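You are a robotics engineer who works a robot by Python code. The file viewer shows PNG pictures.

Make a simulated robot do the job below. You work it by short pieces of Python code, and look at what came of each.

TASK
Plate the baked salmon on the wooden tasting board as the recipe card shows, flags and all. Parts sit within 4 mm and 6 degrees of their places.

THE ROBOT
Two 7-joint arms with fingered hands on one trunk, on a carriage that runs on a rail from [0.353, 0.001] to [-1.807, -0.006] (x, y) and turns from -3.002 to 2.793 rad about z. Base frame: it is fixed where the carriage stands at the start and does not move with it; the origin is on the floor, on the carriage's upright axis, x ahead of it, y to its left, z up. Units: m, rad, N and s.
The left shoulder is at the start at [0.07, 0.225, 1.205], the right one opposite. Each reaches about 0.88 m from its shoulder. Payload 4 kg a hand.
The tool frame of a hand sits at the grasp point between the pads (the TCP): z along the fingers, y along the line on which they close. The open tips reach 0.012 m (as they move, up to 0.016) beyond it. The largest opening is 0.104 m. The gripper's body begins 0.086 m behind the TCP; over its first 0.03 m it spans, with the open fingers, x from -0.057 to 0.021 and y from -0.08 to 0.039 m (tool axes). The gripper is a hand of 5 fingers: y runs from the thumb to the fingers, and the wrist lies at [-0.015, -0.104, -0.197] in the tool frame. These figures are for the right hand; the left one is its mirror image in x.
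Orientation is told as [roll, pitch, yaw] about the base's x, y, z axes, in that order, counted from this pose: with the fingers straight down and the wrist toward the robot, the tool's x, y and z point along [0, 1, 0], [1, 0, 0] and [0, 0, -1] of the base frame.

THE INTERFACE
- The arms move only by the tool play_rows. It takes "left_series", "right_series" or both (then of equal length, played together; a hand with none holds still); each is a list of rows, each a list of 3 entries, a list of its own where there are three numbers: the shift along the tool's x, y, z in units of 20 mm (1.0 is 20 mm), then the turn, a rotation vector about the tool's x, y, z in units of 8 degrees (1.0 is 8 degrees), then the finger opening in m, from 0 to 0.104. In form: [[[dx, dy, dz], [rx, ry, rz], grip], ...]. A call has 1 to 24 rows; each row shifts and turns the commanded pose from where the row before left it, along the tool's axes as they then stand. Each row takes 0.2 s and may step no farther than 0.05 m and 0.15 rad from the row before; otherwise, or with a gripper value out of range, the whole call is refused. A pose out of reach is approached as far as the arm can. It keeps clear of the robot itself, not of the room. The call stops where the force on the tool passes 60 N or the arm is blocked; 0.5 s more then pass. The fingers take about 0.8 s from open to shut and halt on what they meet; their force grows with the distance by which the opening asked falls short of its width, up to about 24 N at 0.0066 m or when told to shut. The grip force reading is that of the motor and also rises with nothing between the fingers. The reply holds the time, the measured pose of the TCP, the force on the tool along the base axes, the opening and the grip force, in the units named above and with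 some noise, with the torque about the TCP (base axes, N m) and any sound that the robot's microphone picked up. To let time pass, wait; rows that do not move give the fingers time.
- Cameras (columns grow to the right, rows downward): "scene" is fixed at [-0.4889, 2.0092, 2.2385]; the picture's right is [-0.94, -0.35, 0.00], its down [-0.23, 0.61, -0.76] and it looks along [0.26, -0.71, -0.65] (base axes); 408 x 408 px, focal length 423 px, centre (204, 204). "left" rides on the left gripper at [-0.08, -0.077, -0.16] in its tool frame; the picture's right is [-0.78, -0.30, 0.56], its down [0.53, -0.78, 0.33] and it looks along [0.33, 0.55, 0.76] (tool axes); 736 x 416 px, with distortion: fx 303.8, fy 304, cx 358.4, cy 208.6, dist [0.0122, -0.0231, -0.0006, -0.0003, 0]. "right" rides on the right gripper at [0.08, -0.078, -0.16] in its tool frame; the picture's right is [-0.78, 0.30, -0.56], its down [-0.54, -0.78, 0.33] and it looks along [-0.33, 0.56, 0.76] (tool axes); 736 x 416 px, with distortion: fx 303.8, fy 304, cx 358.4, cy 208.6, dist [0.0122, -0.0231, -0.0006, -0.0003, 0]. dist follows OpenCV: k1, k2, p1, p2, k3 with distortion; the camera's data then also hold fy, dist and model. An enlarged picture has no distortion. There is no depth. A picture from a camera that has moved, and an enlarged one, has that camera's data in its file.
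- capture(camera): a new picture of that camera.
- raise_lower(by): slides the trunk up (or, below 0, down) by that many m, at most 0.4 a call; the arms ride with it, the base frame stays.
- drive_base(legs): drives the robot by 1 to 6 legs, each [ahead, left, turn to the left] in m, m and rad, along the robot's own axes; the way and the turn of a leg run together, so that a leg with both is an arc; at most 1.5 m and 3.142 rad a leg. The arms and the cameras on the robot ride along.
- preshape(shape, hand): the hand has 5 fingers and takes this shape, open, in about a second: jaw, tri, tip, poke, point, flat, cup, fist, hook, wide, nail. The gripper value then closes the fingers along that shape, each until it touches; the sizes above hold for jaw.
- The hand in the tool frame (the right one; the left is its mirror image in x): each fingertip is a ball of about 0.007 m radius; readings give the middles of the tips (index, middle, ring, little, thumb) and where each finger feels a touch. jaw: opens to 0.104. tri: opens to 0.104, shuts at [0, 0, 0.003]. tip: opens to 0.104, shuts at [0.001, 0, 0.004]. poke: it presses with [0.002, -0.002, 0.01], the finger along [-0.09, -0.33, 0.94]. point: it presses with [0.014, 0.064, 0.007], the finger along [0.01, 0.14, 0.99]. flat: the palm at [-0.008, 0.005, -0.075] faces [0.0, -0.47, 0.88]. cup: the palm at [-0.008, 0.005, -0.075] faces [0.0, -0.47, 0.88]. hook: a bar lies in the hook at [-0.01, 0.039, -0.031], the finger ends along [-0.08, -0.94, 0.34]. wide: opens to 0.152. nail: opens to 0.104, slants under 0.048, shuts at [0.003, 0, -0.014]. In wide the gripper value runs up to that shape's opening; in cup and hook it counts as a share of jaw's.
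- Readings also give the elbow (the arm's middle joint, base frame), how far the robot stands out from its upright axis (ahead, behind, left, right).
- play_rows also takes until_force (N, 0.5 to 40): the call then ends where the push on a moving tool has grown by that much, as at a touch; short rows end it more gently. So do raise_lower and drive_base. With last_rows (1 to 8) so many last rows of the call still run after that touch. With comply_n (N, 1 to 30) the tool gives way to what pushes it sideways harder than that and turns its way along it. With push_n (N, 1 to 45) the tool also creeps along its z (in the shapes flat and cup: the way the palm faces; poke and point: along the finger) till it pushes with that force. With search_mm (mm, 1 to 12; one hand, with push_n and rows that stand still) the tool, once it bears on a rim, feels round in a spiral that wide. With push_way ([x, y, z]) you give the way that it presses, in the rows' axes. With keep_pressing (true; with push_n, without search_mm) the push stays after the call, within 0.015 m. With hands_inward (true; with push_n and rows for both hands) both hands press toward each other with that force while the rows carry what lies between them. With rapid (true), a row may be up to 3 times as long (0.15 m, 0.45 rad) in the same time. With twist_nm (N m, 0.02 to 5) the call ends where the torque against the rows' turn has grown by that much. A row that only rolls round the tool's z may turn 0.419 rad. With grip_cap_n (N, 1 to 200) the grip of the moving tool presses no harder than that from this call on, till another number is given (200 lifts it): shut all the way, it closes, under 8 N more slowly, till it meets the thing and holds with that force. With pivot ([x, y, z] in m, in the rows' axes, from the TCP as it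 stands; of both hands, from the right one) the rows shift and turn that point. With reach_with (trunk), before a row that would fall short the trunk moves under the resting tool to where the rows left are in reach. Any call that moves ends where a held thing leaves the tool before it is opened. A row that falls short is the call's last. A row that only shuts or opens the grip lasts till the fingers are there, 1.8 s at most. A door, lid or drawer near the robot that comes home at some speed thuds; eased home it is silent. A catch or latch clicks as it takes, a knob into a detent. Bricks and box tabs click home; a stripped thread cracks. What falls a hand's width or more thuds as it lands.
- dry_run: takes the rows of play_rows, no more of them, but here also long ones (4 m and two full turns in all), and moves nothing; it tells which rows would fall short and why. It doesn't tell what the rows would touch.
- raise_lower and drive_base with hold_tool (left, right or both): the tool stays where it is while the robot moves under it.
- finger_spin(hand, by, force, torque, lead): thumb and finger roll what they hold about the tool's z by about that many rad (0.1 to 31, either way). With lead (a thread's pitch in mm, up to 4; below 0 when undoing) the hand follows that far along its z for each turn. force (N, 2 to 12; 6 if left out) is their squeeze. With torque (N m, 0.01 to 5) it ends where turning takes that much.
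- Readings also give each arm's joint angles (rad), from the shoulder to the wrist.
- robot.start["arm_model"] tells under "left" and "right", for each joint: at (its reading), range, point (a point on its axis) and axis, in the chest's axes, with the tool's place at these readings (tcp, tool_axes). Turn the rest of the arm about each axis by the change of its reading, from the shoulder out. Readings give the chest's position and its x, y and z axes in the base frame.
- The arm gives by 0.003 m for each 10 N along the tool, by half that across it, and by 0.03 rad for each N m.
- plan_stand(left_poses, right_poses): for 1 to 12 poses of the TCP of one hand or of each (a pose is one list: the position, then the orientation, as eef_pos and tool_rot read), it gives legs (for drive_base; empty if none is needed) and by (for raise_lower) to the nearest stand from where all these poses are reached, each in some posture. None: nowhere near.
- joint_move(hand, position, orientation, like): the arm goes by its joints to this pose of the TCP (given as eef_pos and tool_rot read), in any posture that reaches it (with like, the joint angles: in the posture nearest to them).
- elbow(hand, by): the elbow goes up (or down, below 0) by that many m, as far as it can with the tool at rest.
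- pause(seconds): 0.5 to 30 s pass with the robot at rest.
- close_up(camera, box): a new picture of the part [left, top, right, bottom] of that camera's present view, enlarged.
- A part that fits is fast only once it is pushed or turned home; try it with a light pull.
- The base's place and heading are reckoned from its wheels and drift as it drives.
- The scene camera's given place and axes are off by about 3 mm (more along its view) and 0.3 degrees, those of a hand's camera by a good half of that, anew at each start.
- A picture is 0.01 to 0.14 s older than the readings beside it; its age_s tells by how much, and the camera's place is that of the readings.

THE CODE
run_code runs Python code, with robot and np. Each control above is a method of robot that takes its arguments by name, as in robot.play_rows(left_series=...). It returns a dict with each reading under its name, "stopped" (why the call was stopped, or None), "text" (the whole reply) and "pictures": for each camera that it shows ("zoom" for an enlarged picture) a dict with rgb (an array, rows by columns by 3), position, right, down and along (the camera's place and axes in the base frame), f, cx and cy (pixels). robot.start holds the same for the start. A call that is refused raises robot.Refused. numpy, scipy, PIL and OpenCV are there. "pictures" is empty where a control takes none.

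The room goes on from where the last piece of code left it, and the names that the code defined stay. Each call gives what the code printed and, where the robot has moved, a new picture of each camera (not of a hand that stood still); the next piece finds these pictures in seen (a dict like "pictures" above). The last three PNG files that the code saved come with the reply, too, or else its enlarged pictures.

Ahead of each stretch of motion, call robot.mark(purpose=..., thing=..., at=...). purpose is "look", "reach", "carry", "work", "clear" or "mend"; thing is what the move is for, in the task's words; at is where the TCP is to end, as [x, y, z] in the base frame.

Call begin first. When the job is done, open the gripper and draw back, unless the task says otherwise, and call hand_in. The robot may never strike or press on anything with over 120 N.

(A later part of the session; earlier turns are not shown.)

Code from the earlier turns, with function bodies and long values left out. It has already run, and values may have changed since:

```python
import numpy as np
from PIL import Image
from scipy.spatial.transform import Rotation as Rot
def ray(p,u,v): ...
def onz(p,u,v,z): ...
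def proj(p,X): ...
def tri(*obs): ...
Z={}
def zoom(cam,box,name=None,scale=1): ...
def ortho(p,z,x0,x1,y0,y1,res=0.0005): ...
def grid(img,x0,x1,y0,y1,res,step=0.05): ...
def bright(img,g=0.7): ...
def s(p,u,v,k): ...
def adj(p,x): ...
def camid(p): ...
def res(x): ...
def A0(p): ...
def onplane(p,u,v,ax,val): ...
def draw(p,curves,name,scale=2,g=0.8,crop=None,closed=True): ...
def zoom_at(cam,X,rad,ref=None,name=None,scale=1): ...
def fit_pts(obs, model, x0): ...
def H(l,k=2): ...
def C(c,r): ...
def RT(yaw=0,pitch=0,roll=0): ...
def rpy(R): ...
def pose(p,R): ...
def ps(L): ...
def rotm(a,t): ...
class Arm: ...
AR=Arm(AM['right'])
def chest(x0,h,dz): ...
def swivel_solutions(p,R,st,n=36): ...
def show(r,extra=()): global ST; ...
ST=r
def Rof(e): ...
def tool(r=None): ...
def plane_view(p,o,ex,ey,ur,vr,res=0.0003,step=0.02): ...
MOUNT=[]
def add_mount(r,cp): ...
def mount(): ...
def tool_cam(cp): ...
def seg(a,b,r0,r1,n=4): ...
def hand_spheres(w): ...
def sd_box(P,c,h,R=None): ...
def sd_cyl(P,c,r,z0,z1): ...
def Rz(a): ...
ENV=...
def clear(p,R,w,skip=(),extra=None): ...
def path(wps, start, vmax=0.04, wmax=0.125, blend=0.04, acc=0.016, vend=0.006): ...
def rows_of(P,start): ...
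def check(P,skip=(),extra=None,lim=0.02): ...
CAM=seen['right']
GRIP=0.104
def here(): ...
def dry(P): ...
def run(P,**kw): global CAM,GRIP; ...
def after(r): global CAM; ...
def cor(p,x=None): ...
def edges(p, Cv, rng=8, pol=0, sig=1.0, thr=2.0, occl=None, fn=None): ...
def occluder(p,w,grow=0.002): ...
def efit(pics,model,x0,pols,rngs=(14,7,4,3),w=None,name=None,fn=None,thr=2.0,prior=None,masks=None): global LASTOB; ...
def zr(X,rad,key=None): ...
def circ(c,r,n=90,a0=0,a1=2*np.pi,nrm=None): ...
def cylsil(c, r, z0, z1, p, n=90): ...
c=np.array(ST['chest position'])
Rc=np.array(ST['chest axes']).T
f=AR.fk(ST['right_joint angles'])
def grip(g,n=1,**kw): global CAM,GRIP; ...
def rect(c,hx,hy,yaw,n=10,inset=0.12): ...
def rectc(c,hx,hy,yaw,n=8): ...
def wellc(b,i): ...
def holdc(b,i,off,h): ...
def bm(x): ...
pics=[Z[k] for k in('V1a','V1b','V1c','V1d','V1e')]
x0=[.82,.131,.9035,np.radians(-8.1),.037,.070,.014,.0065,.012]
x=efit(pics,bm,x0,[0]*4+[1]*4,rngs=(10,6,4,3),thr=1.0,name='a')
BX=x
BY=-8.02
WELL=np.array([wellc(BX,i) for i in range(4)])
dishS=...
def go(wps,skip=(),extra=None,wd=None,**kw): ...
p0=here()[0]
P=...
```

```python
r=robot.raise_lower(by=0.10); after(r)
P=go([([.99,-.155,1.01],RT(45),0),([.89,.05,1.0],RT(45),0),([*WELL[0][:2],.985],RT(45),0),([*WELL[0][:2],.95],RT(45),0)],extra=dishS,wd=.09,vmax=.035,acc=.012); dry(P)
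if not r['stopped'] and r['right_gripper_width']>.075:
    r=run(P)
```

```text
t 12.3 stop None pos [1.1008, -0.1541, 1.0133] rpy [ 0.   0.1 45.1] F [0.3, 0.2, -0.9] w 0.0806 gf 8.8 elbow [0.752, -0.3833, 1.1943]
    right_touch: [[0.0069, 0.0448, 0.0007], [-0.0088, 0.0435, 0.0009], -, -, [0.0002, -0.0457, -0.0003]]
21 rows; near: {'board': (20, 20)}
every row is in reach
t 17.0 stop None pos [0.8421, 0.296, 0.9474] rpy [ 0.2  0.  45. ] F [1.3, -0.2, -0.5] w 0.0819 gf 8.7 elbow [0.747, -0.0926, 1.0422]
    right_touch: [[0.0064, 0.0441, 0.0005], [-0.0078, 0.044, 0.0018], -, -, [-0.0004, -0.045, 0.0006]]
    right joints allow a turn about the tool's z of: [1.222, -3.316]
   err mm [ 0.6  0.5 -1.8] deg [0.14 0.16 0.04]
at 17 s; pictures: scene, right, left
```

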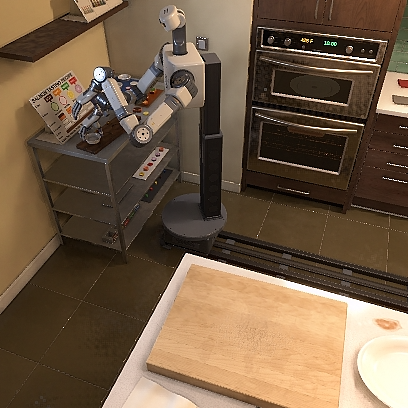

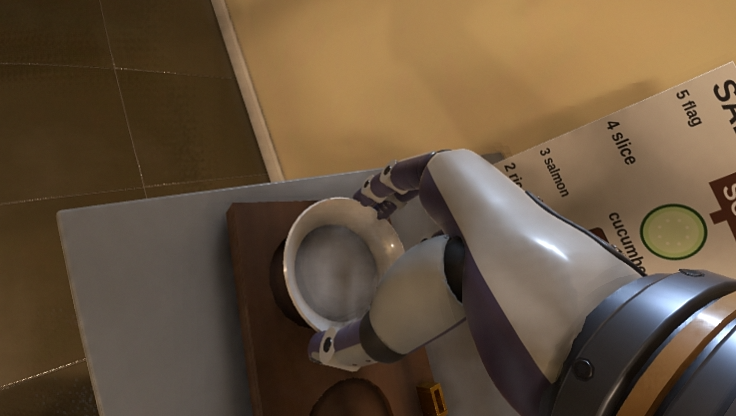

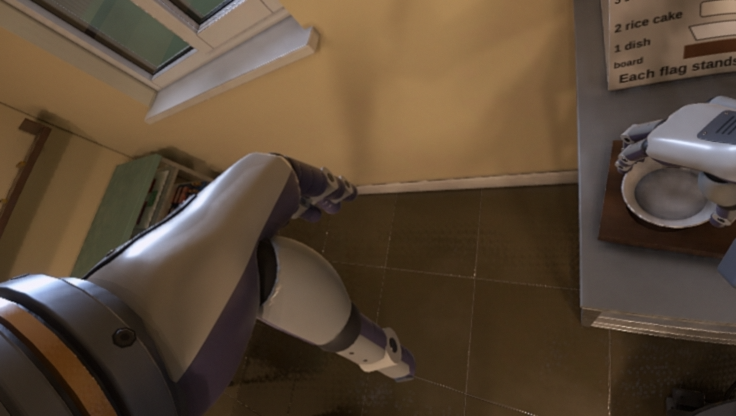

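```python
def boardedge(b,f,k,h,n=(60,20)):
    Rr=Rz(np.degrees(b[3])); c=np.array(b[:3]); t=np.linspace(-.97,.97,n[0]); u=np.linspace(.03,.97,n[1])
    L=np.r_[np.c_[k+0*t,h*t],np.c_[k+(-f-k)*u,h+0*u],np.c_[-f+0*t,-h*t],np.c_[-f+(k+f)*u,-h+0*u]]
    return c+np.c_[L,0*L[:,0]]@Rr.T
xb=efit(pics+[Z['V1']],lambda y:[boardedge(BX,*y)],[.05,.085,.225],[0],rngs=(20,10,6,4),thr=1.0); BE=xb
def board_model(y,wells=(0,1,2,3),holders=(0,1,2,3),edge=True):
    b=[y[0],y[1],y[2],y[3] if len(y)>3 else BX[3]]
    out=[circ(wellc(b,i),BX[4],80) for i in wells]+[rectc(holdc(b,i,BX[5],BX[6]),BX[7],BX[8],np.degrees(b[3])) for i in holders]
    if edge: out.append(boardedge(b,*BE,n=(120,40)))
    return out
BLOCK=[]   # upright cylinders (c,r,z0,z1) that hide what is behind them
_occ0=occluder
def occluder(p,w,grow=0.002):
    f0=_occ0(p,w,grow) if abs(np.linalg.norm(p['position']-CAM['position']))<.01 else (lambda C_:np.zeros(len(C_),bool))
    def f(Cv):
        m=f0(Cv); o=p['position']
        for c,r0,r1,z0,z1 in BLOCK:
            for t in np.linspace(0,1,6):
                z=z0+(z1-z0)*t; k=(z-o[2])/(Cv[:,2]-o[2]); Q=o+(Cv-o)*k[:,None]
                m|=(np.hypot(Q[:,0]-c[0],Q[:,1]-c[1])<r0+(r1-r0)*t+.001)&(k<1.0)
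        return m
    return f
def held_dish(name=None):
    global BLOCK
    BLOCK=[]; tp,R=tool_cam(CAM); p=zr(tp,.055)
    x=efit(p,lambda x:[circ(x[:3],.046,nrm=[x[3],x[4],1])],[*tp,0,0],[1],w=.092,name=name,rngs=(25,14,7,4,3))
    n=np.array([x[3],x[4],1]); bot=x[:3]-.024*n/np.linalg.norm(n)
    print('rim in tool',R.T@(x[:3]-tp),'tilt deg',np.degrees(x[3:5]),'bottom',bot); return x,bot
xd,bot=held_dish('a')
BLOCK=[(xd[:2],.036,.046,bot[2],xd[2])]
pw=zr([*WELL[0][:2]+[0,-.02],.903],.11)
xb=efit(pw,lambda y:board_model(y,(0,1),(0,1)),BX[:3],[0,0,1,1,0],w=.09,rngs=(14,8,5,3),thr=1.0,name='b')
print('well',wellc([*xb,BX[3]],0),'delta',wellc([*xb,BX[3]],0)-bot)
```

```text
fit [0.0538 0.0862 0.2246] inl 228 / 232 of 960 med px 0.25
fit [ 0.8449  0.2952  0.9491 -0.0165  0.0191] inl 46 / 46 of 90 med px 0.07
rim in tool [-0.0012  0.0011 -0.001 ] tilt deg [-0.9482  1.0951] bottom [0.8453 0.2948 0.9251]
fit [0.8207 0.1329 0.9033] inl 120 / 143 of 544 med px 0.47
well [0.8437 0.2963 0.9033] delta [-0.0016  0.0015 -0.0218]
at 17 s; pictures: a.png, b.png
```

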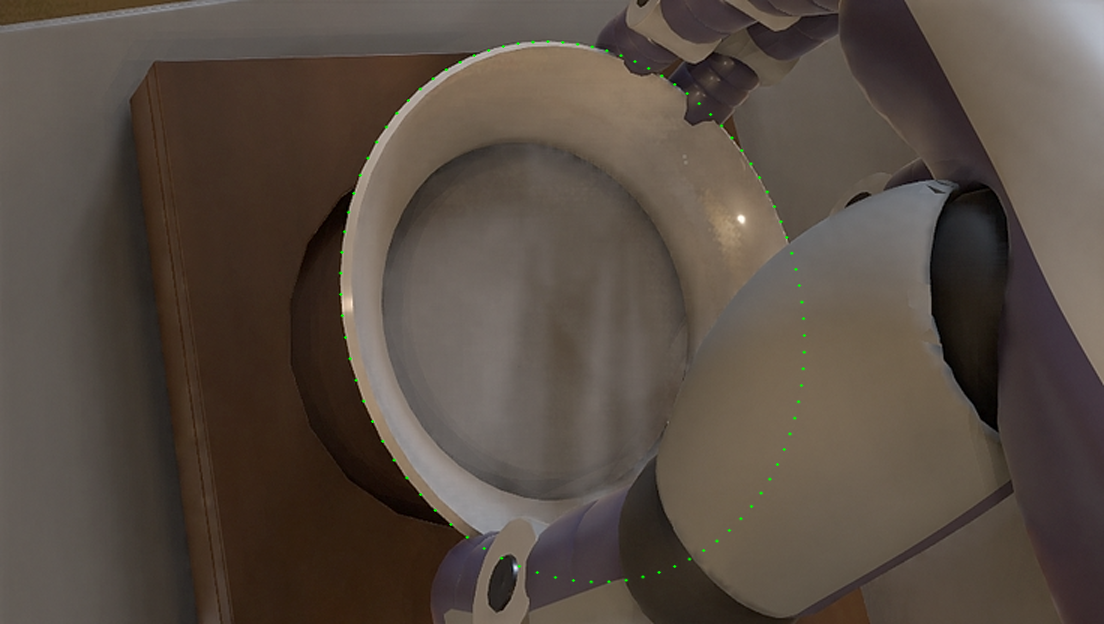

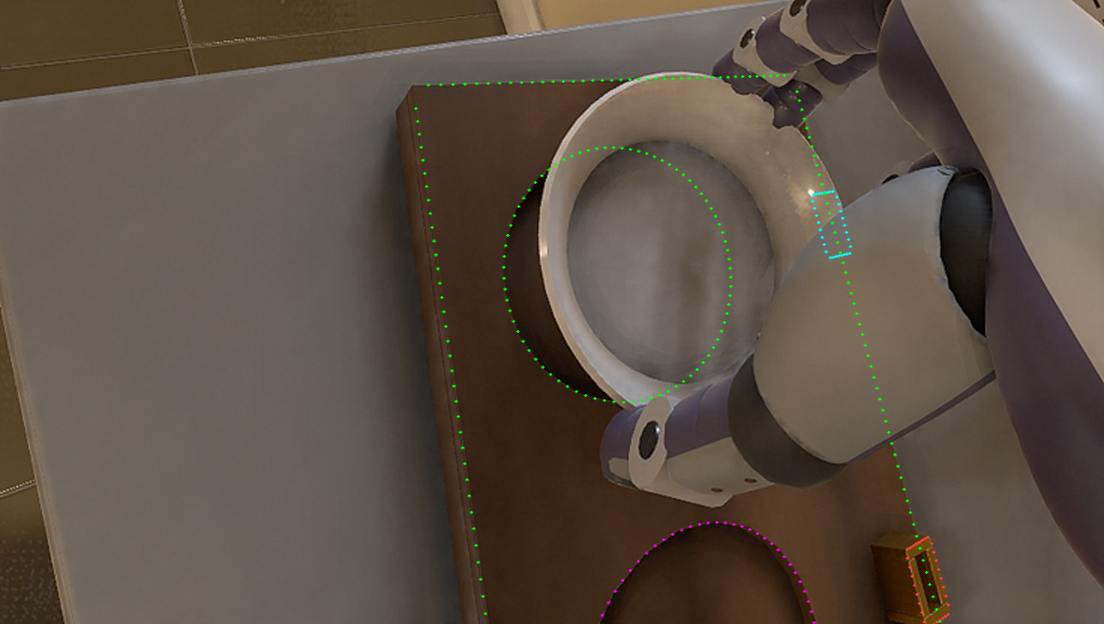

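```python
def lower(dxy,dz,g,fine=0.006,step=0.0015,R1=None,**kw):
    p0,Rr,_=here(); R1=Rr if R1 is None else R1; P=[]
    from scipy.spatial.transform import Slerp
    sl=Slerp([0,1],Rot.from_matrix([Rr,R1]))
    coarse=max(abs(dz)-fine,0); n=max(int(np.ceil(coarse/0.005)),1)
    for k in range(1,n+1):
        f=min(1,k/max(n-1,1)); P.append((p0+[dxy[0]*f,dxy[1]*f,-coarse*k/n],sl(f).as_matrix(),g))
    m=int(np.ceil((abs(dz)-coarse)/step-1e-6))
    for k in range(1,m+1): P.append((p0+[dxy[0],dxy[1],-coarse-(abs(dz)-coarse)*k/m],R1,g))
    return run(P,**kw)
r=lower([-.0016,.0015],-.0295,0,until_force=2.5)
BLOCK=[];xd,bot=held_dish('a')
BLOCK=[(xd[:2],.036,.046,bot[2],xd[2])]
pw=zr([*WELL[0][:2]+[0,-.02],.903],.11)
xb=efit(pw,lambda y:board_model(y,(1,),(0,1)),BX[:3],[0,1,1,0],w=.09,rngs=(14,8,5,3),thr=1.0,name='b')
print('well',wellc([*xb,BX[3]],0),'delta',wellc([*xb,BX[3]],0)-bot)
```

```text
t 19.2 stop None pos [0.8409, 0.2957, 0.9209] rpy [ 0.2  0.  45. ] F [0.2, 0.2, -0.9] w 0.0815 gf 8.7 elbow [0.7371, -0.0949, 1.0383]
    right_touch: [[0.0079, 0.0456, 0.0018], [-0.0077, 0.0441, 0.0024], -, -, [0.0001, -0.045, 0.0011]]
    right joints allow a turn about the tool's z of: [1.396, -2.618]
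   err mm [-1.  -1.   2.1] deg [ 0.01  0.15 -0.06]
fit [ 0.8421  0.2958  0.9218 -0.002   0.0072] inl 46 / 46 of 90 med px 0.11
rim in tool [-0.001   0.001  -0.0011] tilt deg [-0.1151  0.4123] bottom [0.8422 0.2956 0.8978]
fit [0.8197 0.1323 0.9029] inl 112 / 119 of 464 med px 0.33
well [0.8428 0.2957 0.9029] delta [0.0006 0.     0.0051]
at 19 s; pictures: scene, right, a.png, b.png
```

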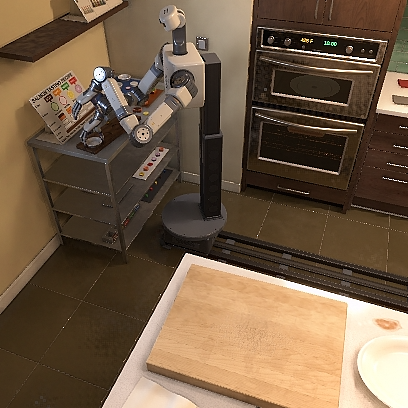

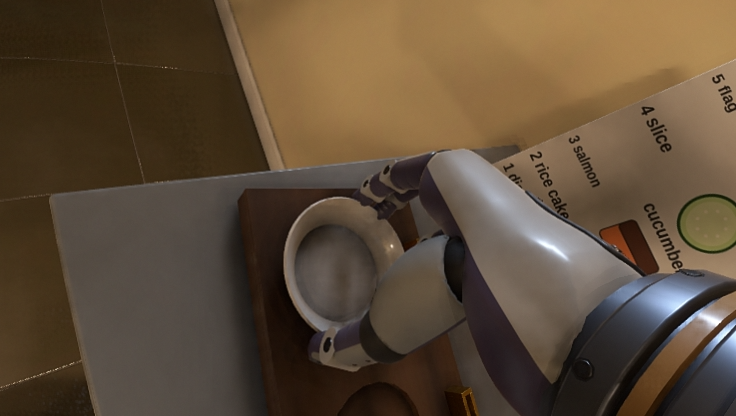

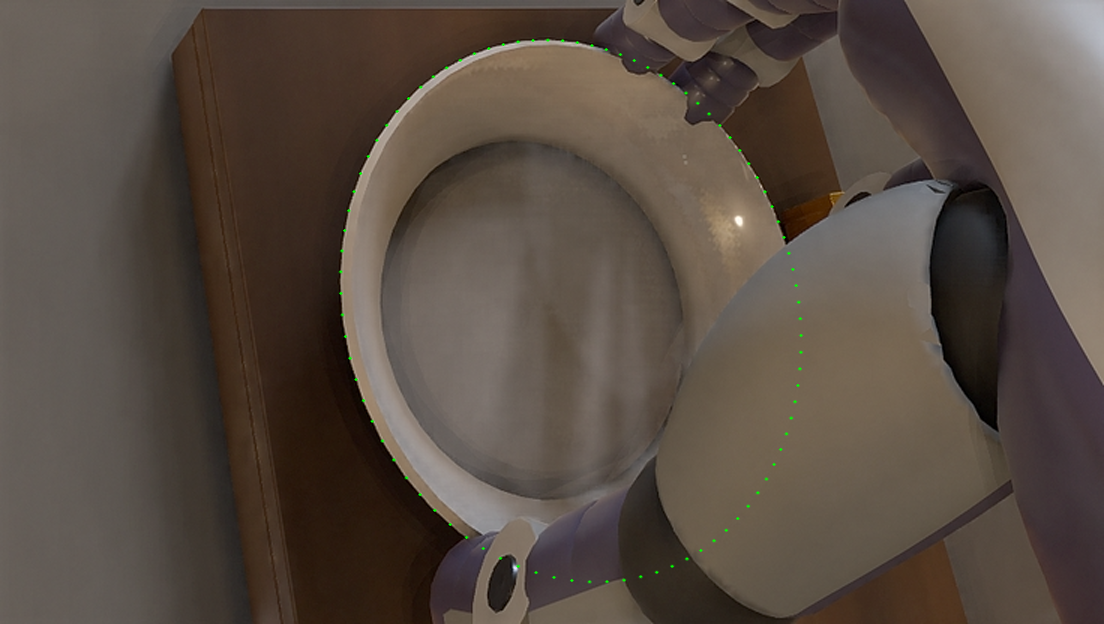

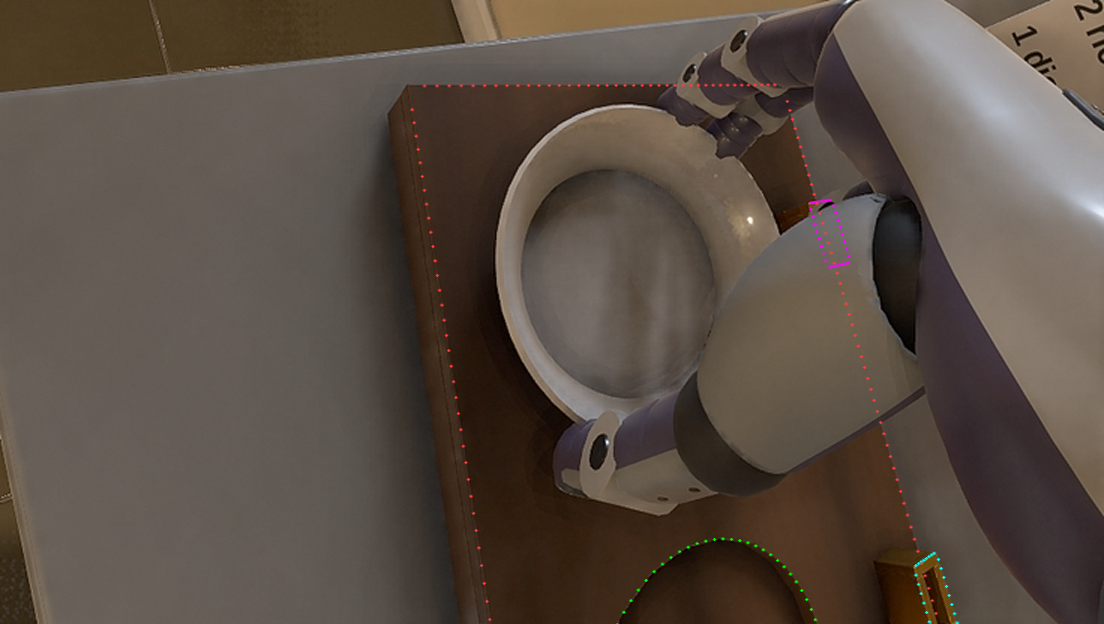

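```python
robot.mark(purpose='clear',thing='dish',at=[*WELL[0][:2],0.98])
r=grip(0.104)
ENV['W1']=('cyl',WELL[0][:2],.046,.9,.922)
def wristd(p,R):
    c=np.array(ST['chest position']);Rc=np.array(ST['chest axes']).T
    return np.linalg.norm(np.array(p)+R@[-.015,-.1044,-.1973]-(c+Rc@[.07,-.225,0]))
def scan(p,w,yaws,skip=(),pitch=0):
    for y in yaws:
        R=RT(y,pitch); m={}
        for dz in(0,.02,.04,.06):
            for k,d in clear(np.array(p)+[0,0,dz],R,w,tuple(skip)+('table','mat','board')).items(): m[k]=min(m.get(k,9),d)
        print(y,'wrist %.3f'%wristd(p,R),[(k,round(d*1000)) for k,d in sorted(m.items(),key=lambda a:a[1])[:3]])
print('D2');scan([1.101,-.298,.912],.104,range(-60,76,15),['D2'])
print('D3');scan([1.10,-.40,.912],.104,range(-75,76,15),['D2','D3'])
print('D4');scan([1.107,-.537,.912],.104,range(-50,11,10),['D2','D3','D4'])
```

```text
t 24.4 stop None pos [0.8409, 0.2957, 0.9209] rpy [ 0.2  0.  45. ] F [0.0, -0.1, -0.7] w 0.0971 gf 0.1 elbow [0.7371, -0.0949, 1.0383]
    right_mean force: [-0.02, 0.01, 0.07]
    right_fingertips: [[0.0094, 0.0593, 0.0031], [-0.0089, 0.0591, 0.0034], [-0.0252, -0.0074, -0.0545], [-0.0358, -0.0078, -0.0618], [-0.0003, -0.0597, 0.0012]]
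    right joints allow a turn about the tool's z of: [1.396, -2.618]
D2
-60 wrist 0.541 [('D3', -2), ('flag_chilli', 30), ('mh_chilli', 35)]
-45 wrist 0.526 [('D3', 11), ('flag_chilli', 16), ('mh_chilli', 19)]
-30 wrist 0.519 [('mh_chilli', 5), ('flag_chilli', 6), ('stem_chilli', 10)]
-15 wrist 0.519 [('mh_chilli', -1), ('flag_chilli', 2), ('stem_chilli', 2)]
0 wrist 0.527 [('flag_chilli', -2), ('stem_chilli', -2), ('mh_chilli', -1)]
15 wrist 0.543 [('flag_chilli', -3), ('stem_chilli', -3), ('mh_chilli', -2)]
30 wrist 0.564 [('flag_chilli', 0), ('mh_chilli', 10), ('stem_chilli', 11)]
45 wrist 0.588 [('flag_chilli', 10), ('stem_chilli', 12), ('D3', 19)]
60 wrist 0.614 [('D3', 5), ('flag_chilli', 6), ('stem_chilli', 7)]
75 wrist 0.640 [('D3', -6), ('flag_chilli', 6), ('stem_chilli', 8)]
D3
-75 wrist 0.579 [('D4', 24), ('flag_soy', 40), ('flag_honey', 41)]
-60 wrist 0.562 [('D4', 29), ('flag_honey', 30), ('flag_soy', 33)]
-45 wrist 0.552 [('flag_honey', 16), ('mh_honey', 21), ('stem_honey', 26)]
-30 wrist 0.549 [('flag_honey', 5), ('mh_honey', 6), ('stem_honey', 12)]
-15 wrist 0.554 [('mh_honey', -1), ('flag_honey', 1), ('stem_honey', 1)]
0 wrist 0.567 [('flag_honey', -3), ('stem_honey', -2), ('mh_honey', -2)]
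15 wrist 0.586 [('flag_honey', -4), ('stem_honey', -4), ('mh_honey', -2)]
30 wrist 0.609 [('flag_honey', -1), ('mh_honey', 7), ('stem_honey', 8)]
45 wrist 0.635 [('flag_honey', 9), ('stem_honey', 13), ('mh_honey', 22)]
60 wrist 0.661 [('flag_honey', 5), ('stem_honey', 6), ('flag_chilli', 30)]
75 wrist 0.686 [('flag_honey', 5), ('stem_honey', 6), ('D4', 30)]
D4
-50 wrist 0.619 [('side', 25), ('flag_soy', 36), ('RD', 41)]
-40 wrist 0.618 [('side', 27), ('flag_soy', 30), ('RD', 35)]
-30 wrist 0.621 [('flag_soy', 24), ('side', 26), ('RD', 32)]
-20 wrist 0.627 [('flag_soy', 17), ('side', 26), ('mh_soy', 31)]
-10 wrist 0.636 [('flag_soy', 9), ('mh_soy', 21), ('stem_soy', 24)]
0 wrist 0.648 [('flag_soy', -1), ('mh_soy', 11), ('side', 13)]
10 wrist 0.663 [('flag_soy', -7), ('side', -5), ('mh_soy', 1)]
at 25 s; pictures: scene, right
```

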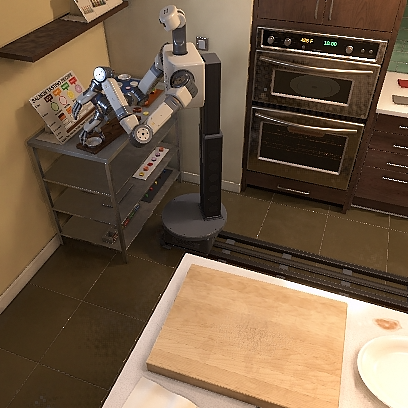

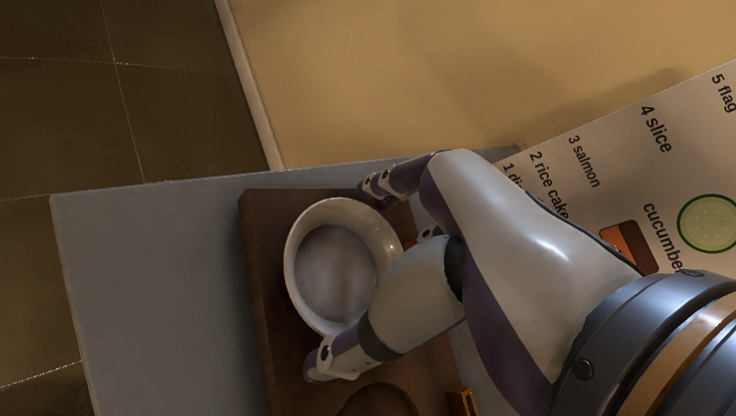

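```python
p0=here()[0]
P=go([(p0+[0,0,.06],RT(45),.104),([.91,0.0,1.01],RT(45),.104),([1.05,-.27,1.01],RT(45),.104),([1.097,-.298,.985],RT(45),.104),([1.099,-.298,.95],RT(45),.104)]); dry(P)
robot.mark(purpose='reach',thing='dish',at=[1.101,-.298,.912])
r=run(P)
def see_dish(c,name='a'):
    global BLOCK
    BLOCK=[]; p=zr([c[0],c[1],.91],.055)
    return efit(p,lambda x:[circ(x[:3],.046)],[c[0],c[1],.9135],[1],w=.104,name=name,rngs=(25,14,7,4,3))
xd=see_dish([1.101,-.298])
```

```text
22 rows; near: {'board': (13, 0), 'flag_chilli': (17, 21), 'W1': (6, 0)}
every row is in reach
t 32.7 stop None pos [1.0992, -0.2978, 0.9513] rpy [-0.2 -0.1 45. ] F [-0.1, -0.1, 0.2] w 0.0971 gf 0.1 elbow [0.716, -0.4103, 1.1865]
    right joints allow a turn about the tool's z of: [3.316, -0.873]
   err mm [-0.7  1.6  1.9] deg [-0.09 -0.13 -0.06]
fit [ 1.0995 -0.3     0.9131] inl 64 / 65 of 90 med px 0.23
at 34 s; pictures: scene, right, a.png
```

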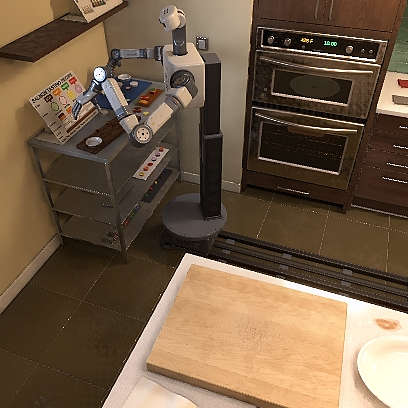

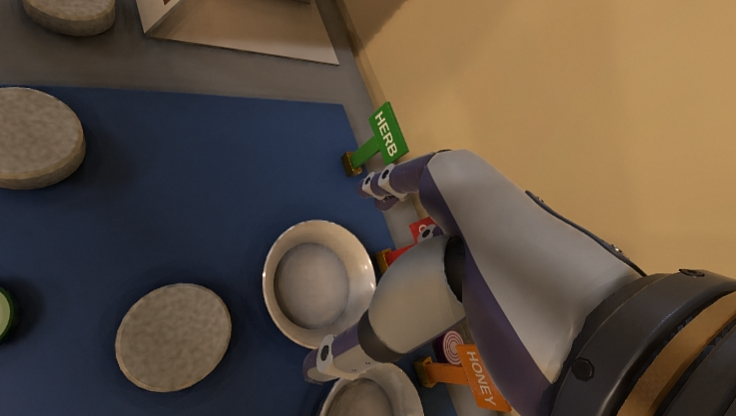

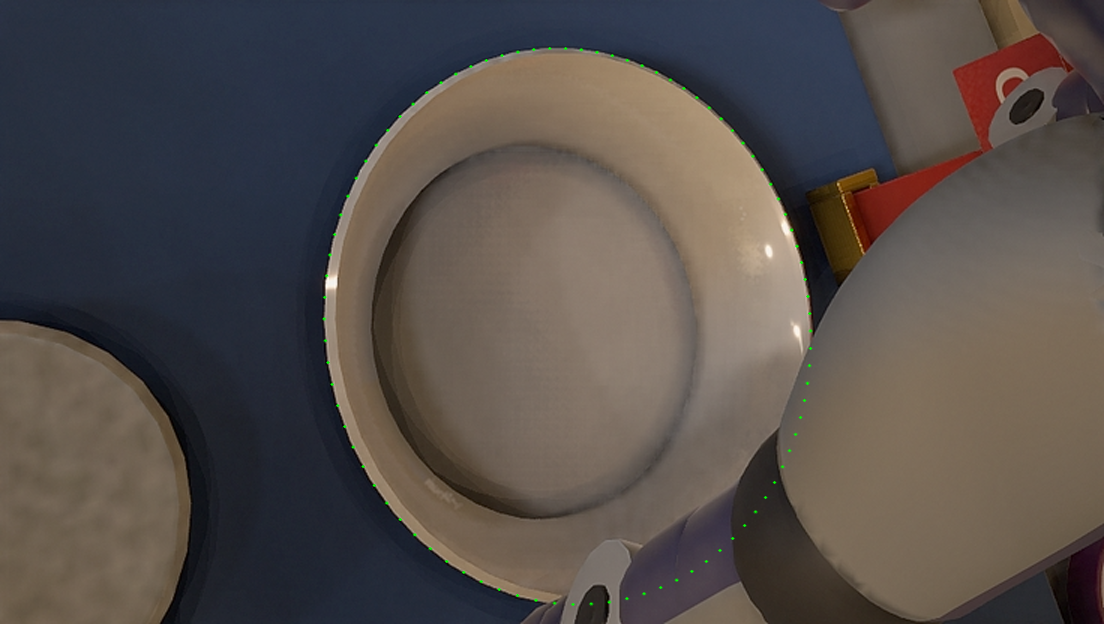

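```python
zr([1.172,-.205,.93],.05,'herb_d2'); zr([1.19,-.405,.92],.06,'honey_d2'); zr([1.0,-.297,.9],.035,'RC_d2')
Image.fromarray(np.concatenate([Z['herb_d2']['rgb'],Z['honey_d2']['rgb']],0)).resize((1104,1248),Image.LANCZOS).save('c.png')
def pick_dish(xd,yaw):
    P=go([([xd[0],xd[1],xd[2]+.022],RT(yaw),.104),([xd[0],xd[1],xd[2]-.002],RT(yaw),.104)],vmax=.015,acc=.008,vend=.004)
    r=run(P)
    if r['stopped']: return False
    r=grip(0,grip_cap_n=9); return .075<r['right_gripper_width']<.092
def over_well(i,name=True):
    global BLOCK
    xd,bot=held_dish('a' if name else None)
    BLOCK=[(xd[:2],.036,.046,bot[2],xd[2])]+[(WELL[j][:2],.036,.047,.9,.923) for j in range(i)]
    pw=zr([*WELL[i][:2],.903],.11); ws=[j for j in(i,i+1) if j<4]; hs=[j for j in(i-1,i,i+1) if 0<=j<4]
    xb=efit(pw,lambda y:board_model(y,ws,hs),BX[:3],[0]*len(ws)+[1]*len(hs)+[0],w=.09,rngs=(14,8,5,3),thr=1.0,name='b' if name else None)
    d=wellc([*xb,BX[3]],i)-bot; print('delta',d); return d
if pick_dish(xd,45):
    del ENV['D2']
    robot.mark(purpose='carry',thing='dish',at=[*WELL[1][:2],0.922])
    p0=here()[0]
    P=go([(p0+[0,0,.045],RT(45),0),([1.02,-.24,.995],RT(45),0),([.88,.03,1.0],RT(45),0),([*WELL[1][:2],.985],RT(45),0),([*WELL[1][:2],.952],RT(45),0)],extra=dishS,wd=.09,vmax=.035,acc=.012); dry(P)
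    r=run(P); d=over_well(1)
```

```text
5 rows; near: {'table': (15, 4), 'mat': (9, 4), 'flag_chilli': (11, 3), 'stem_chilli': (14, 4), 'D2': (1, 4), 'D3': (18, 3)}
t 40.6 stop None pos [1.0988, -0.302, 0.9127] rpy [-0.2 -0.1 45. ] F [0.8, -0.4, 0.9] w 0.0971 gf 0.1 elbow [0.7188, -0.3985, 1.1646]
    right joints allow a turn about the tool's z of: [3.142, -0.698]
   err mm [-0.2 -2.1 -0.3] deg [-0.05 -0.12 -0.11]
t 42.6 stop None pos [1.0988, -0.3019, 0.9125] rpy [-0.2 -0.1 45. ] F [0.2, -0.5, 0.5] w 0.0856 gf 7.1 elbow [0.7188, -0.3985, 1.1646]
    right_mean force: [0.02, 0.25, -0.03]
    right_fingertips: [[0.0095, 0.0522, 0.0042], [-0.0087, 0.0481, 0.0035], [-0.0252, -0.0074, -0.0545], [-0.0358, -0.0078, -0.0618], [-0.0003, -0.0527, 0.0031]]
    right_touch: [-, [-0.0083, 0.0432, 0.001], -, -, [-0.0006, -0.0446, -0.0001]]
    right joints allow a turn about the tool's z of: [3.142, -0.698]
22 rows; near: {'table': (9, 0), 'mat': (3, 0), 'flag_chilli': (12, 0), 'stem_chilli': (17, 0), 'D3': (7, 0)}
every row is in reach
t 47.6 stop None pos [0.8252, 0.187, 0.9537] rpy [-0.2 -0.1 45. ] F [0.0, -0.4, -2.1] w 0.0834 gf 9.2 elbow [0.7435, -0.1987, 1.0421]
    right_touch: [[0.0075, 0.0458, -0.0009], [-0.0086, 0.0447, 0.0018], -, -, [-0.0012, -0.0447, 0.0]]
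    right joints allow a turn about the tool's z of: [0.873, -3.84]
   err mm [-2.4  0.9  1.7] deg [-0.15 -0.18 -0.04]
fit [ 0.8264  0.1884  0.9554 -0.0192  0.0047] inl 46 / 46 of 90 med px 0.05
rim in tool [ 0.0001  0.0021 -0.0017] tilt deg [-1.1     0.2692] bottom [0.8268 0.1882 0.9314]
fit [0.8199 0.1332 0.903 ] inl 140 / 154 of 576 med px 0.37
delta [ 0.0007 -0.0006 -0.0284]
at 48 s; pictures: scene, right, c.png, a.png, b.png
```

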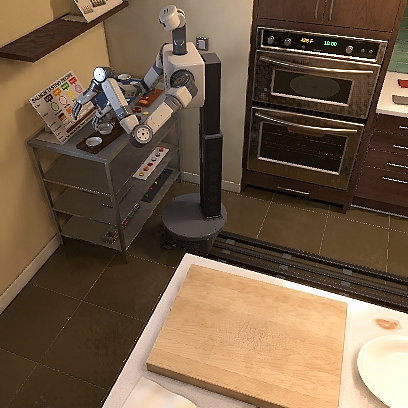

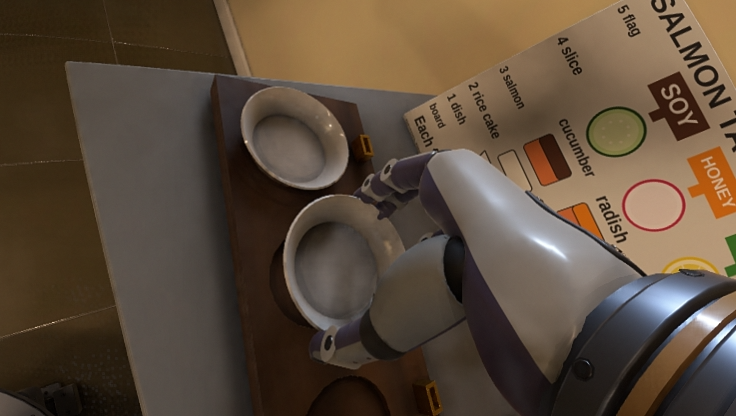

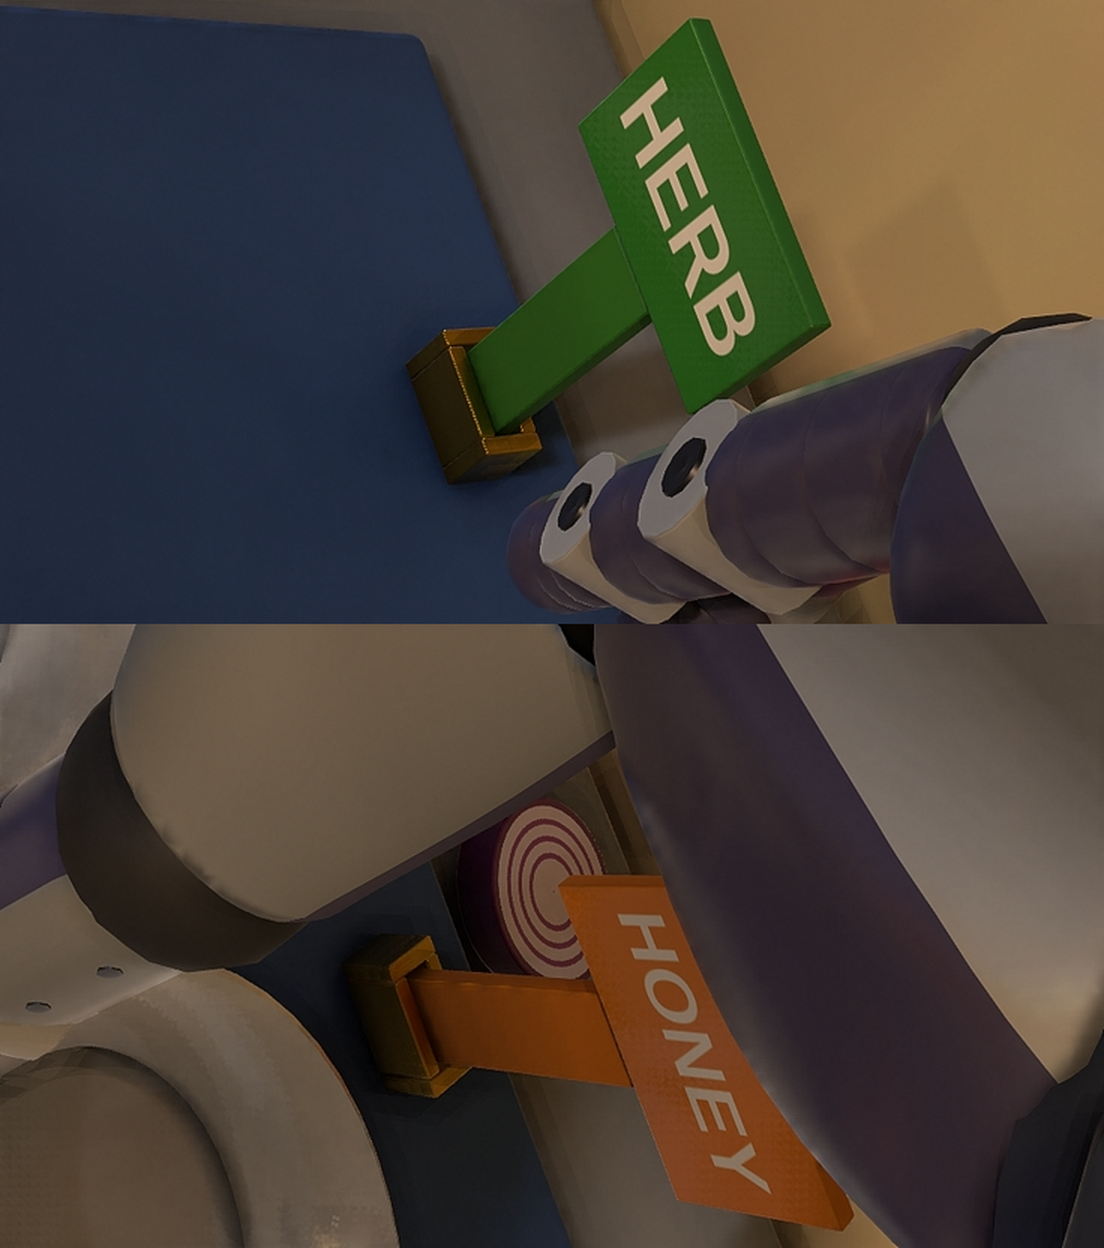

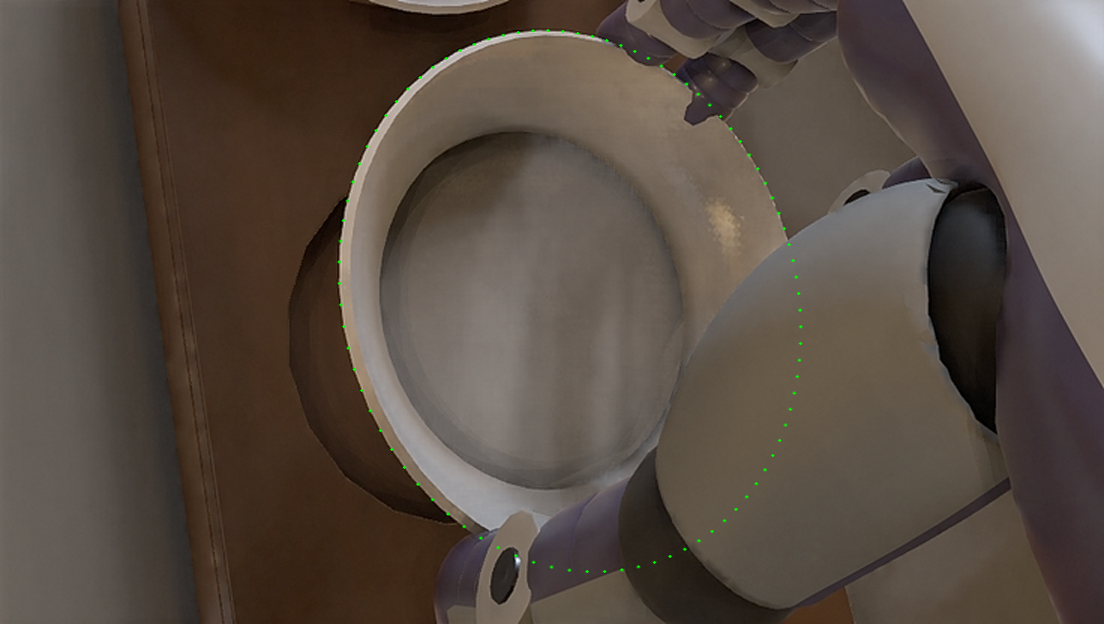

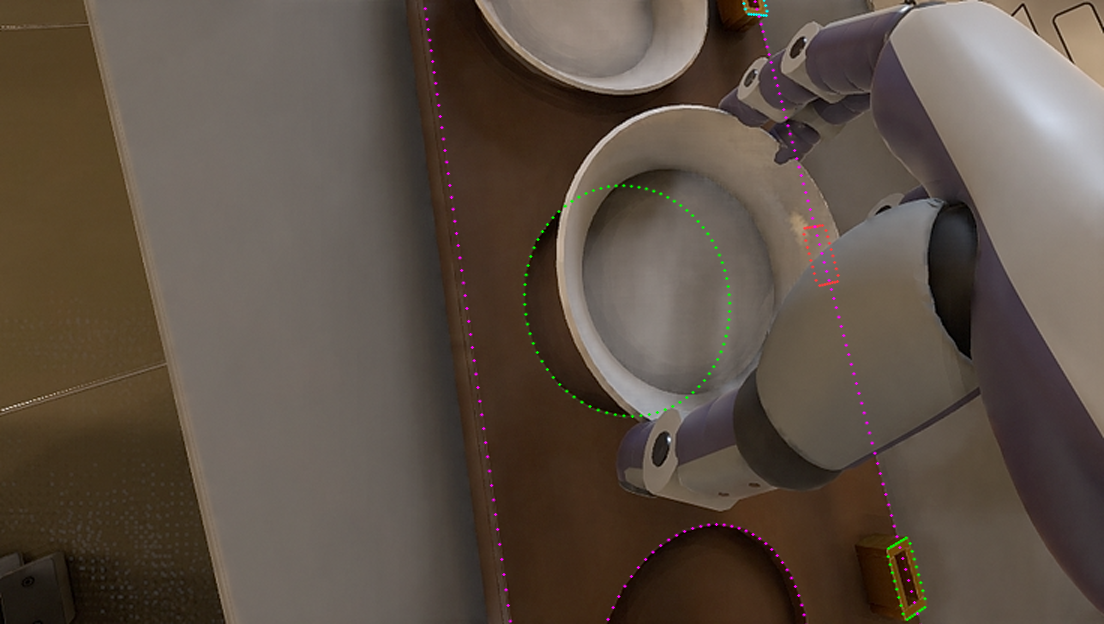

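```python
def set_dish(i,d):
    r=lower(d[:2],d[2]-.0065,0,until_force=2.5)
    d=over_well(i)
    if np.hypot(*d[:2])<.0022 and d[2]>.0035:
        robot.mark(purpose='clear',thing='dish',at=[*WELL[i][:2],0.98]); grip(.104); ENV['W%d'%(i+1)]=('cyl',WELL[i][:2],.046,.9,.922); return True
    return False
print(set_dish(1,d))
```

```text
t 50.4 stop stopped in row 10 (right hand): the force on the tool changed by as much as was asked; the commanded pose now lies on the row's line, as far along as the tool got pos [0.8271, 0.1853, 0.9208] rpy [-0.2 -0.1 45. ] F [-0.6, -0.6, 0.6] w 0.0826 gf 8.9 elbow [0.7344, -0.208, 1.0322]
    right_touch: [[0.0081, 0.0456, -0.0013], [-0.0085, 0.0432, 0.0019], -, -, [-0.0013, -0.0451, 0.0001]]
    right joints allow a turn about the tool's z of: [1.222, -3.84]
    stopped in row 10 (right hand): the force on the tool changed by as much as was asked; the commanded pose now lies on the row's line, as far along as the tool got
   err mm [ 1.2 -1.9  2. ] deg [ 0.01  0.02 -0.01]
fit [ 0.8275  0.1858  0.9234 -0.0137  0.0064] inl 48 / 48 of 90 med px 0.03
rim in tool [ 0.0006  0.0015 -0.0026] tilt deg [-0.7863  0.3689] bottom [0.8279 0.1856 0.8994]
fit [0.8193 0.1322 0.9039] inl 127 / 133 of 576 med px 0.47
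delta [-0.0009  0.001   0.0045]
t 55.5 stop None pos [0.8272, 0.1852, 0.9207] rpy [-0.2 -0.1 45. ] F [0.1, 0.0, -1.2] w 0.0964 gf 0.2 elbow [0.7344, -0.208, 1.0322]
    right_mean force: [-0.05, 0.24, 0.06]
    right_fingertips: [[0.0085, 0.0541, 0.0043], [-0.0085, 0.0593, 0.0037], [-0.0255, -0.0074, -0.0566], [-0.0362, -0.0079, -0.0619], [-0.0004, -0.0589, 0.0008]]
    right joints allow a turn about the tool's z of: [1.222, -3.84]
True
at 56 s; pictures: scene, right, a.png, b.png
```

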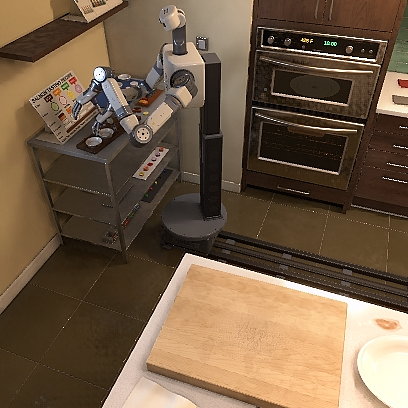

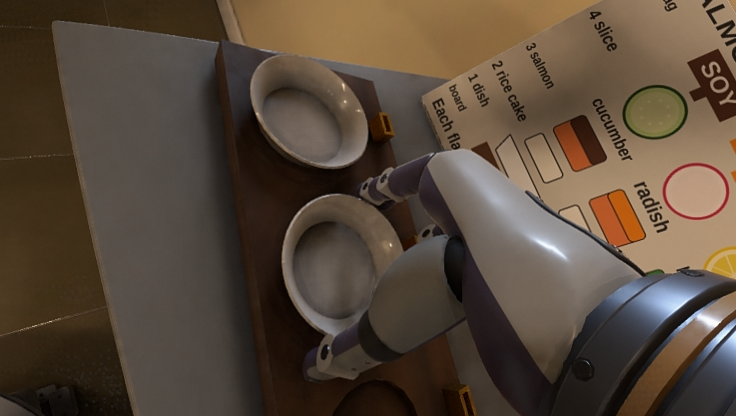

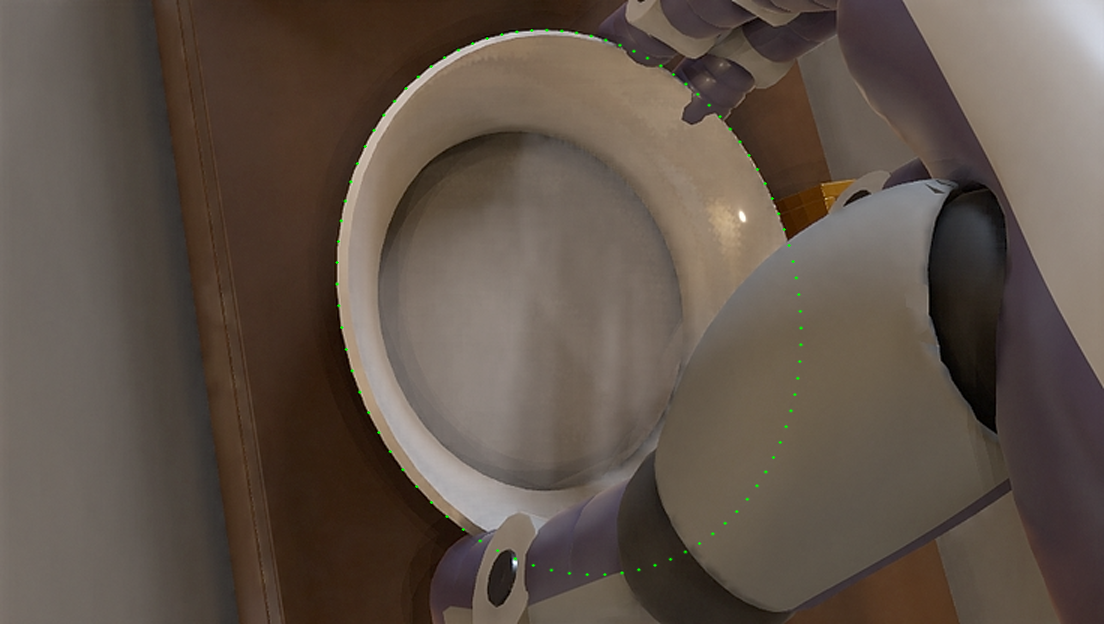

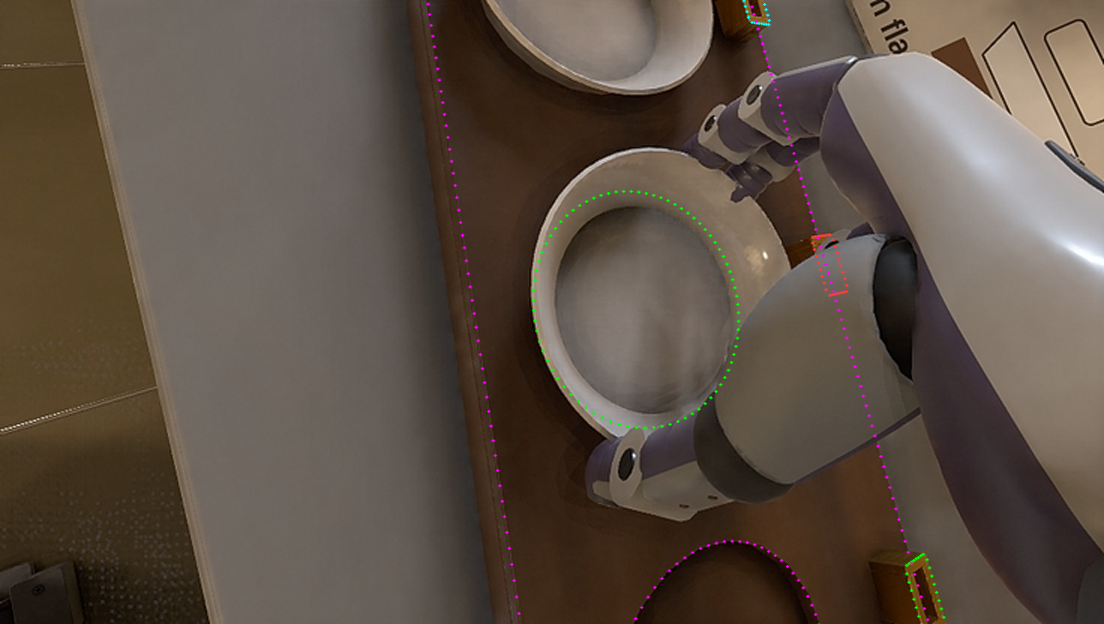

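```python
p0=here()[0]
P=go([(p0+[0,0,.06],RT(45),.104),([.92,-.08,1.01],RT(10),.104),([1.05,-.36,1.01],RT(-45),.104),([1.098,-.402,.985],RT(-48),.104),([1.099,-.402,.95],RT(-48),.104)]); dry(P)
robot.mark(purpose='reach',thing='dish',at=[1.10,-.402,.912])
r=run(P); xd=see_dish([1.10,-.402])
```

```text
22 rows; near: {'board': (13, 0), 'W1': (14, 0), 'W2': (6, 0)}
every row is in reach
t 63.6 stop None pos [1.0983, -0.4033, 0.9468] rpy [ -0.1   0.4 -48. ] F [0.3, 1.0, 0.0] w 0.0962 gf 0.2 elbow [0.7067, -0.4014, 1.1571]
    right joints allow a turn about the tool's z of: [1.396, -1.92]
   err mm [-1.2 -1.2 -2.5] deg [0.2  0.15 0.11]
fit [ 1.0959 -0.4111  0.9136] inl 61 / 63 of 90 med px 0.22
at 65 s; pictures: scene, right, a.png
```

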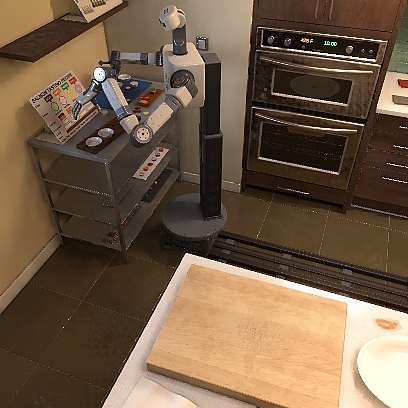

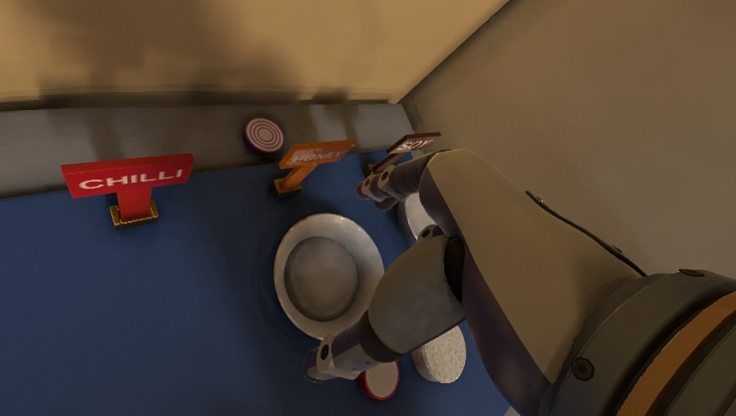

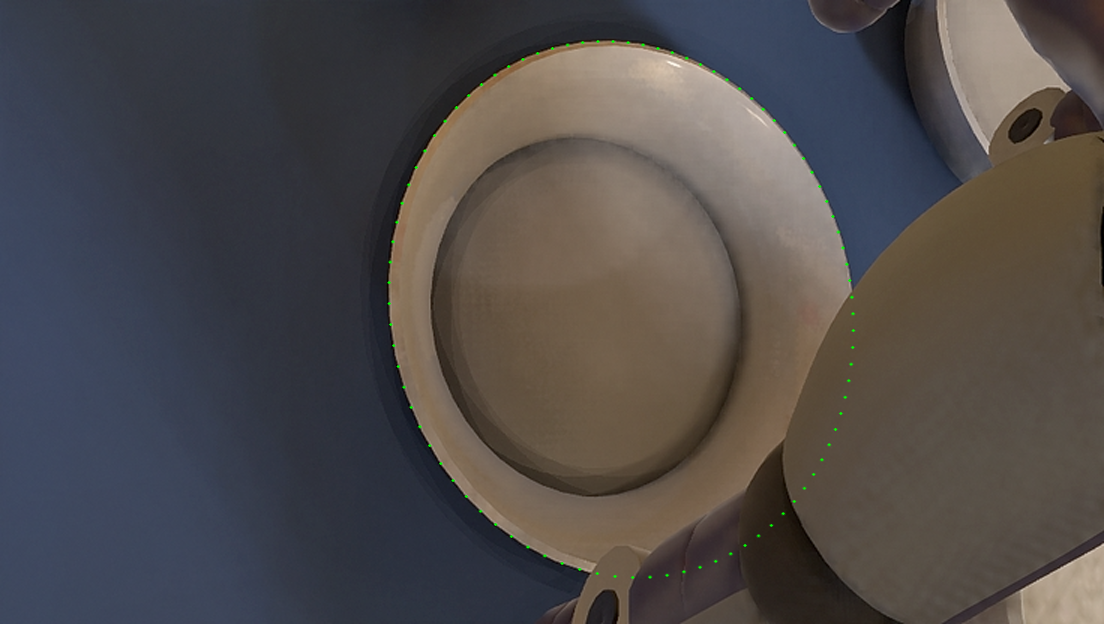

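```python
zr([1.172,-.303,.93],.05,'chilli_d3'); zr([1.19,-.405,.92],.055,'honey_d3'); zr([1.17,-.5,.93],.06,'soy_d3'); zr([1.225,-.413,.89],.025,'onion_d3'); Z['full_d3']=CAM
Image.fromarray(bright(np.concatenate([np.concatenate([Z['chilli_d3']['rgb'],Z['honey_d3']['rgb']],1),np.concatenate([Z['soy_d3']['rgb'],Z['onion_d3']['rgb']],1)],0))).save('c.png')
ENV['D3']=('cyl',xd[:2],.046,.89,.914)
if pick_dish(xd,-48):
    del ENV['D3']
    robot.mark(purpose='carry',thing='dish',at=[*WELL[2][:2],0.922])
    p0=here()[0]
    P=go([(p0+[0,0,.045],RT(-48),0),([1.02,-.34,.995],RT(-35),0),([.87,-.05,1.0],RT(20),0),([*WELL[2][:2],.985],RT(32),0),([*WELL[2][:2],.952],RT(32),0)],extra=dishS,wd=.09,vmax=.035,acc=.012); dry(P)
    r=run(P); d=over_well(2)
```

```text
5 rows; near: {'table': (15, 4), 'mat': (9, 4), 'D3': (3, 4)}
t 72.3 stop None pos [1.0981, -0.4095, 0.9116] rpy [ -0.3  -0.2 -48.1] F [-0.8, -0.6, -0.4] w 0.0962 gf 0.1 elbow [0.7032, -0.3931, 1.141]
    right joints allow a turn about the tool's z of: [1.222, -1.745]
   err mm [ 2.7  2.5 -1.5] deg [-0.19  0.07  0.06]
t 74.4 stop None pos [1.0981, -0.4097, 0.9118] rpy [ -0.3  -0.2 -48.1] F [0.4, 0.6, 0.1] w 0.0938 gf 4.3 elbow [0.7032, -0.3931, 1.141]
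    right_mean force: [0.05, -0.15, 0.09]
    right_fingertips: [[0.01, 0.0536, 0.005], [-0.0089, 0.048, 0.0045], [-0.0255, -0.0074, -0.0566], [-0.0362, -0.0079, -0.0619], [-0.0005, -0.0552, 0.0033]]
    right_touch: [-, [-0.0066, 0.0424, 0.0012], -, -, [0.0014, -0.0458, -0.0012]]
    right joints allow a turn about the tool's z of: [1.222, -1.745]
at 74 s; pictures: scene, right, c.png
```

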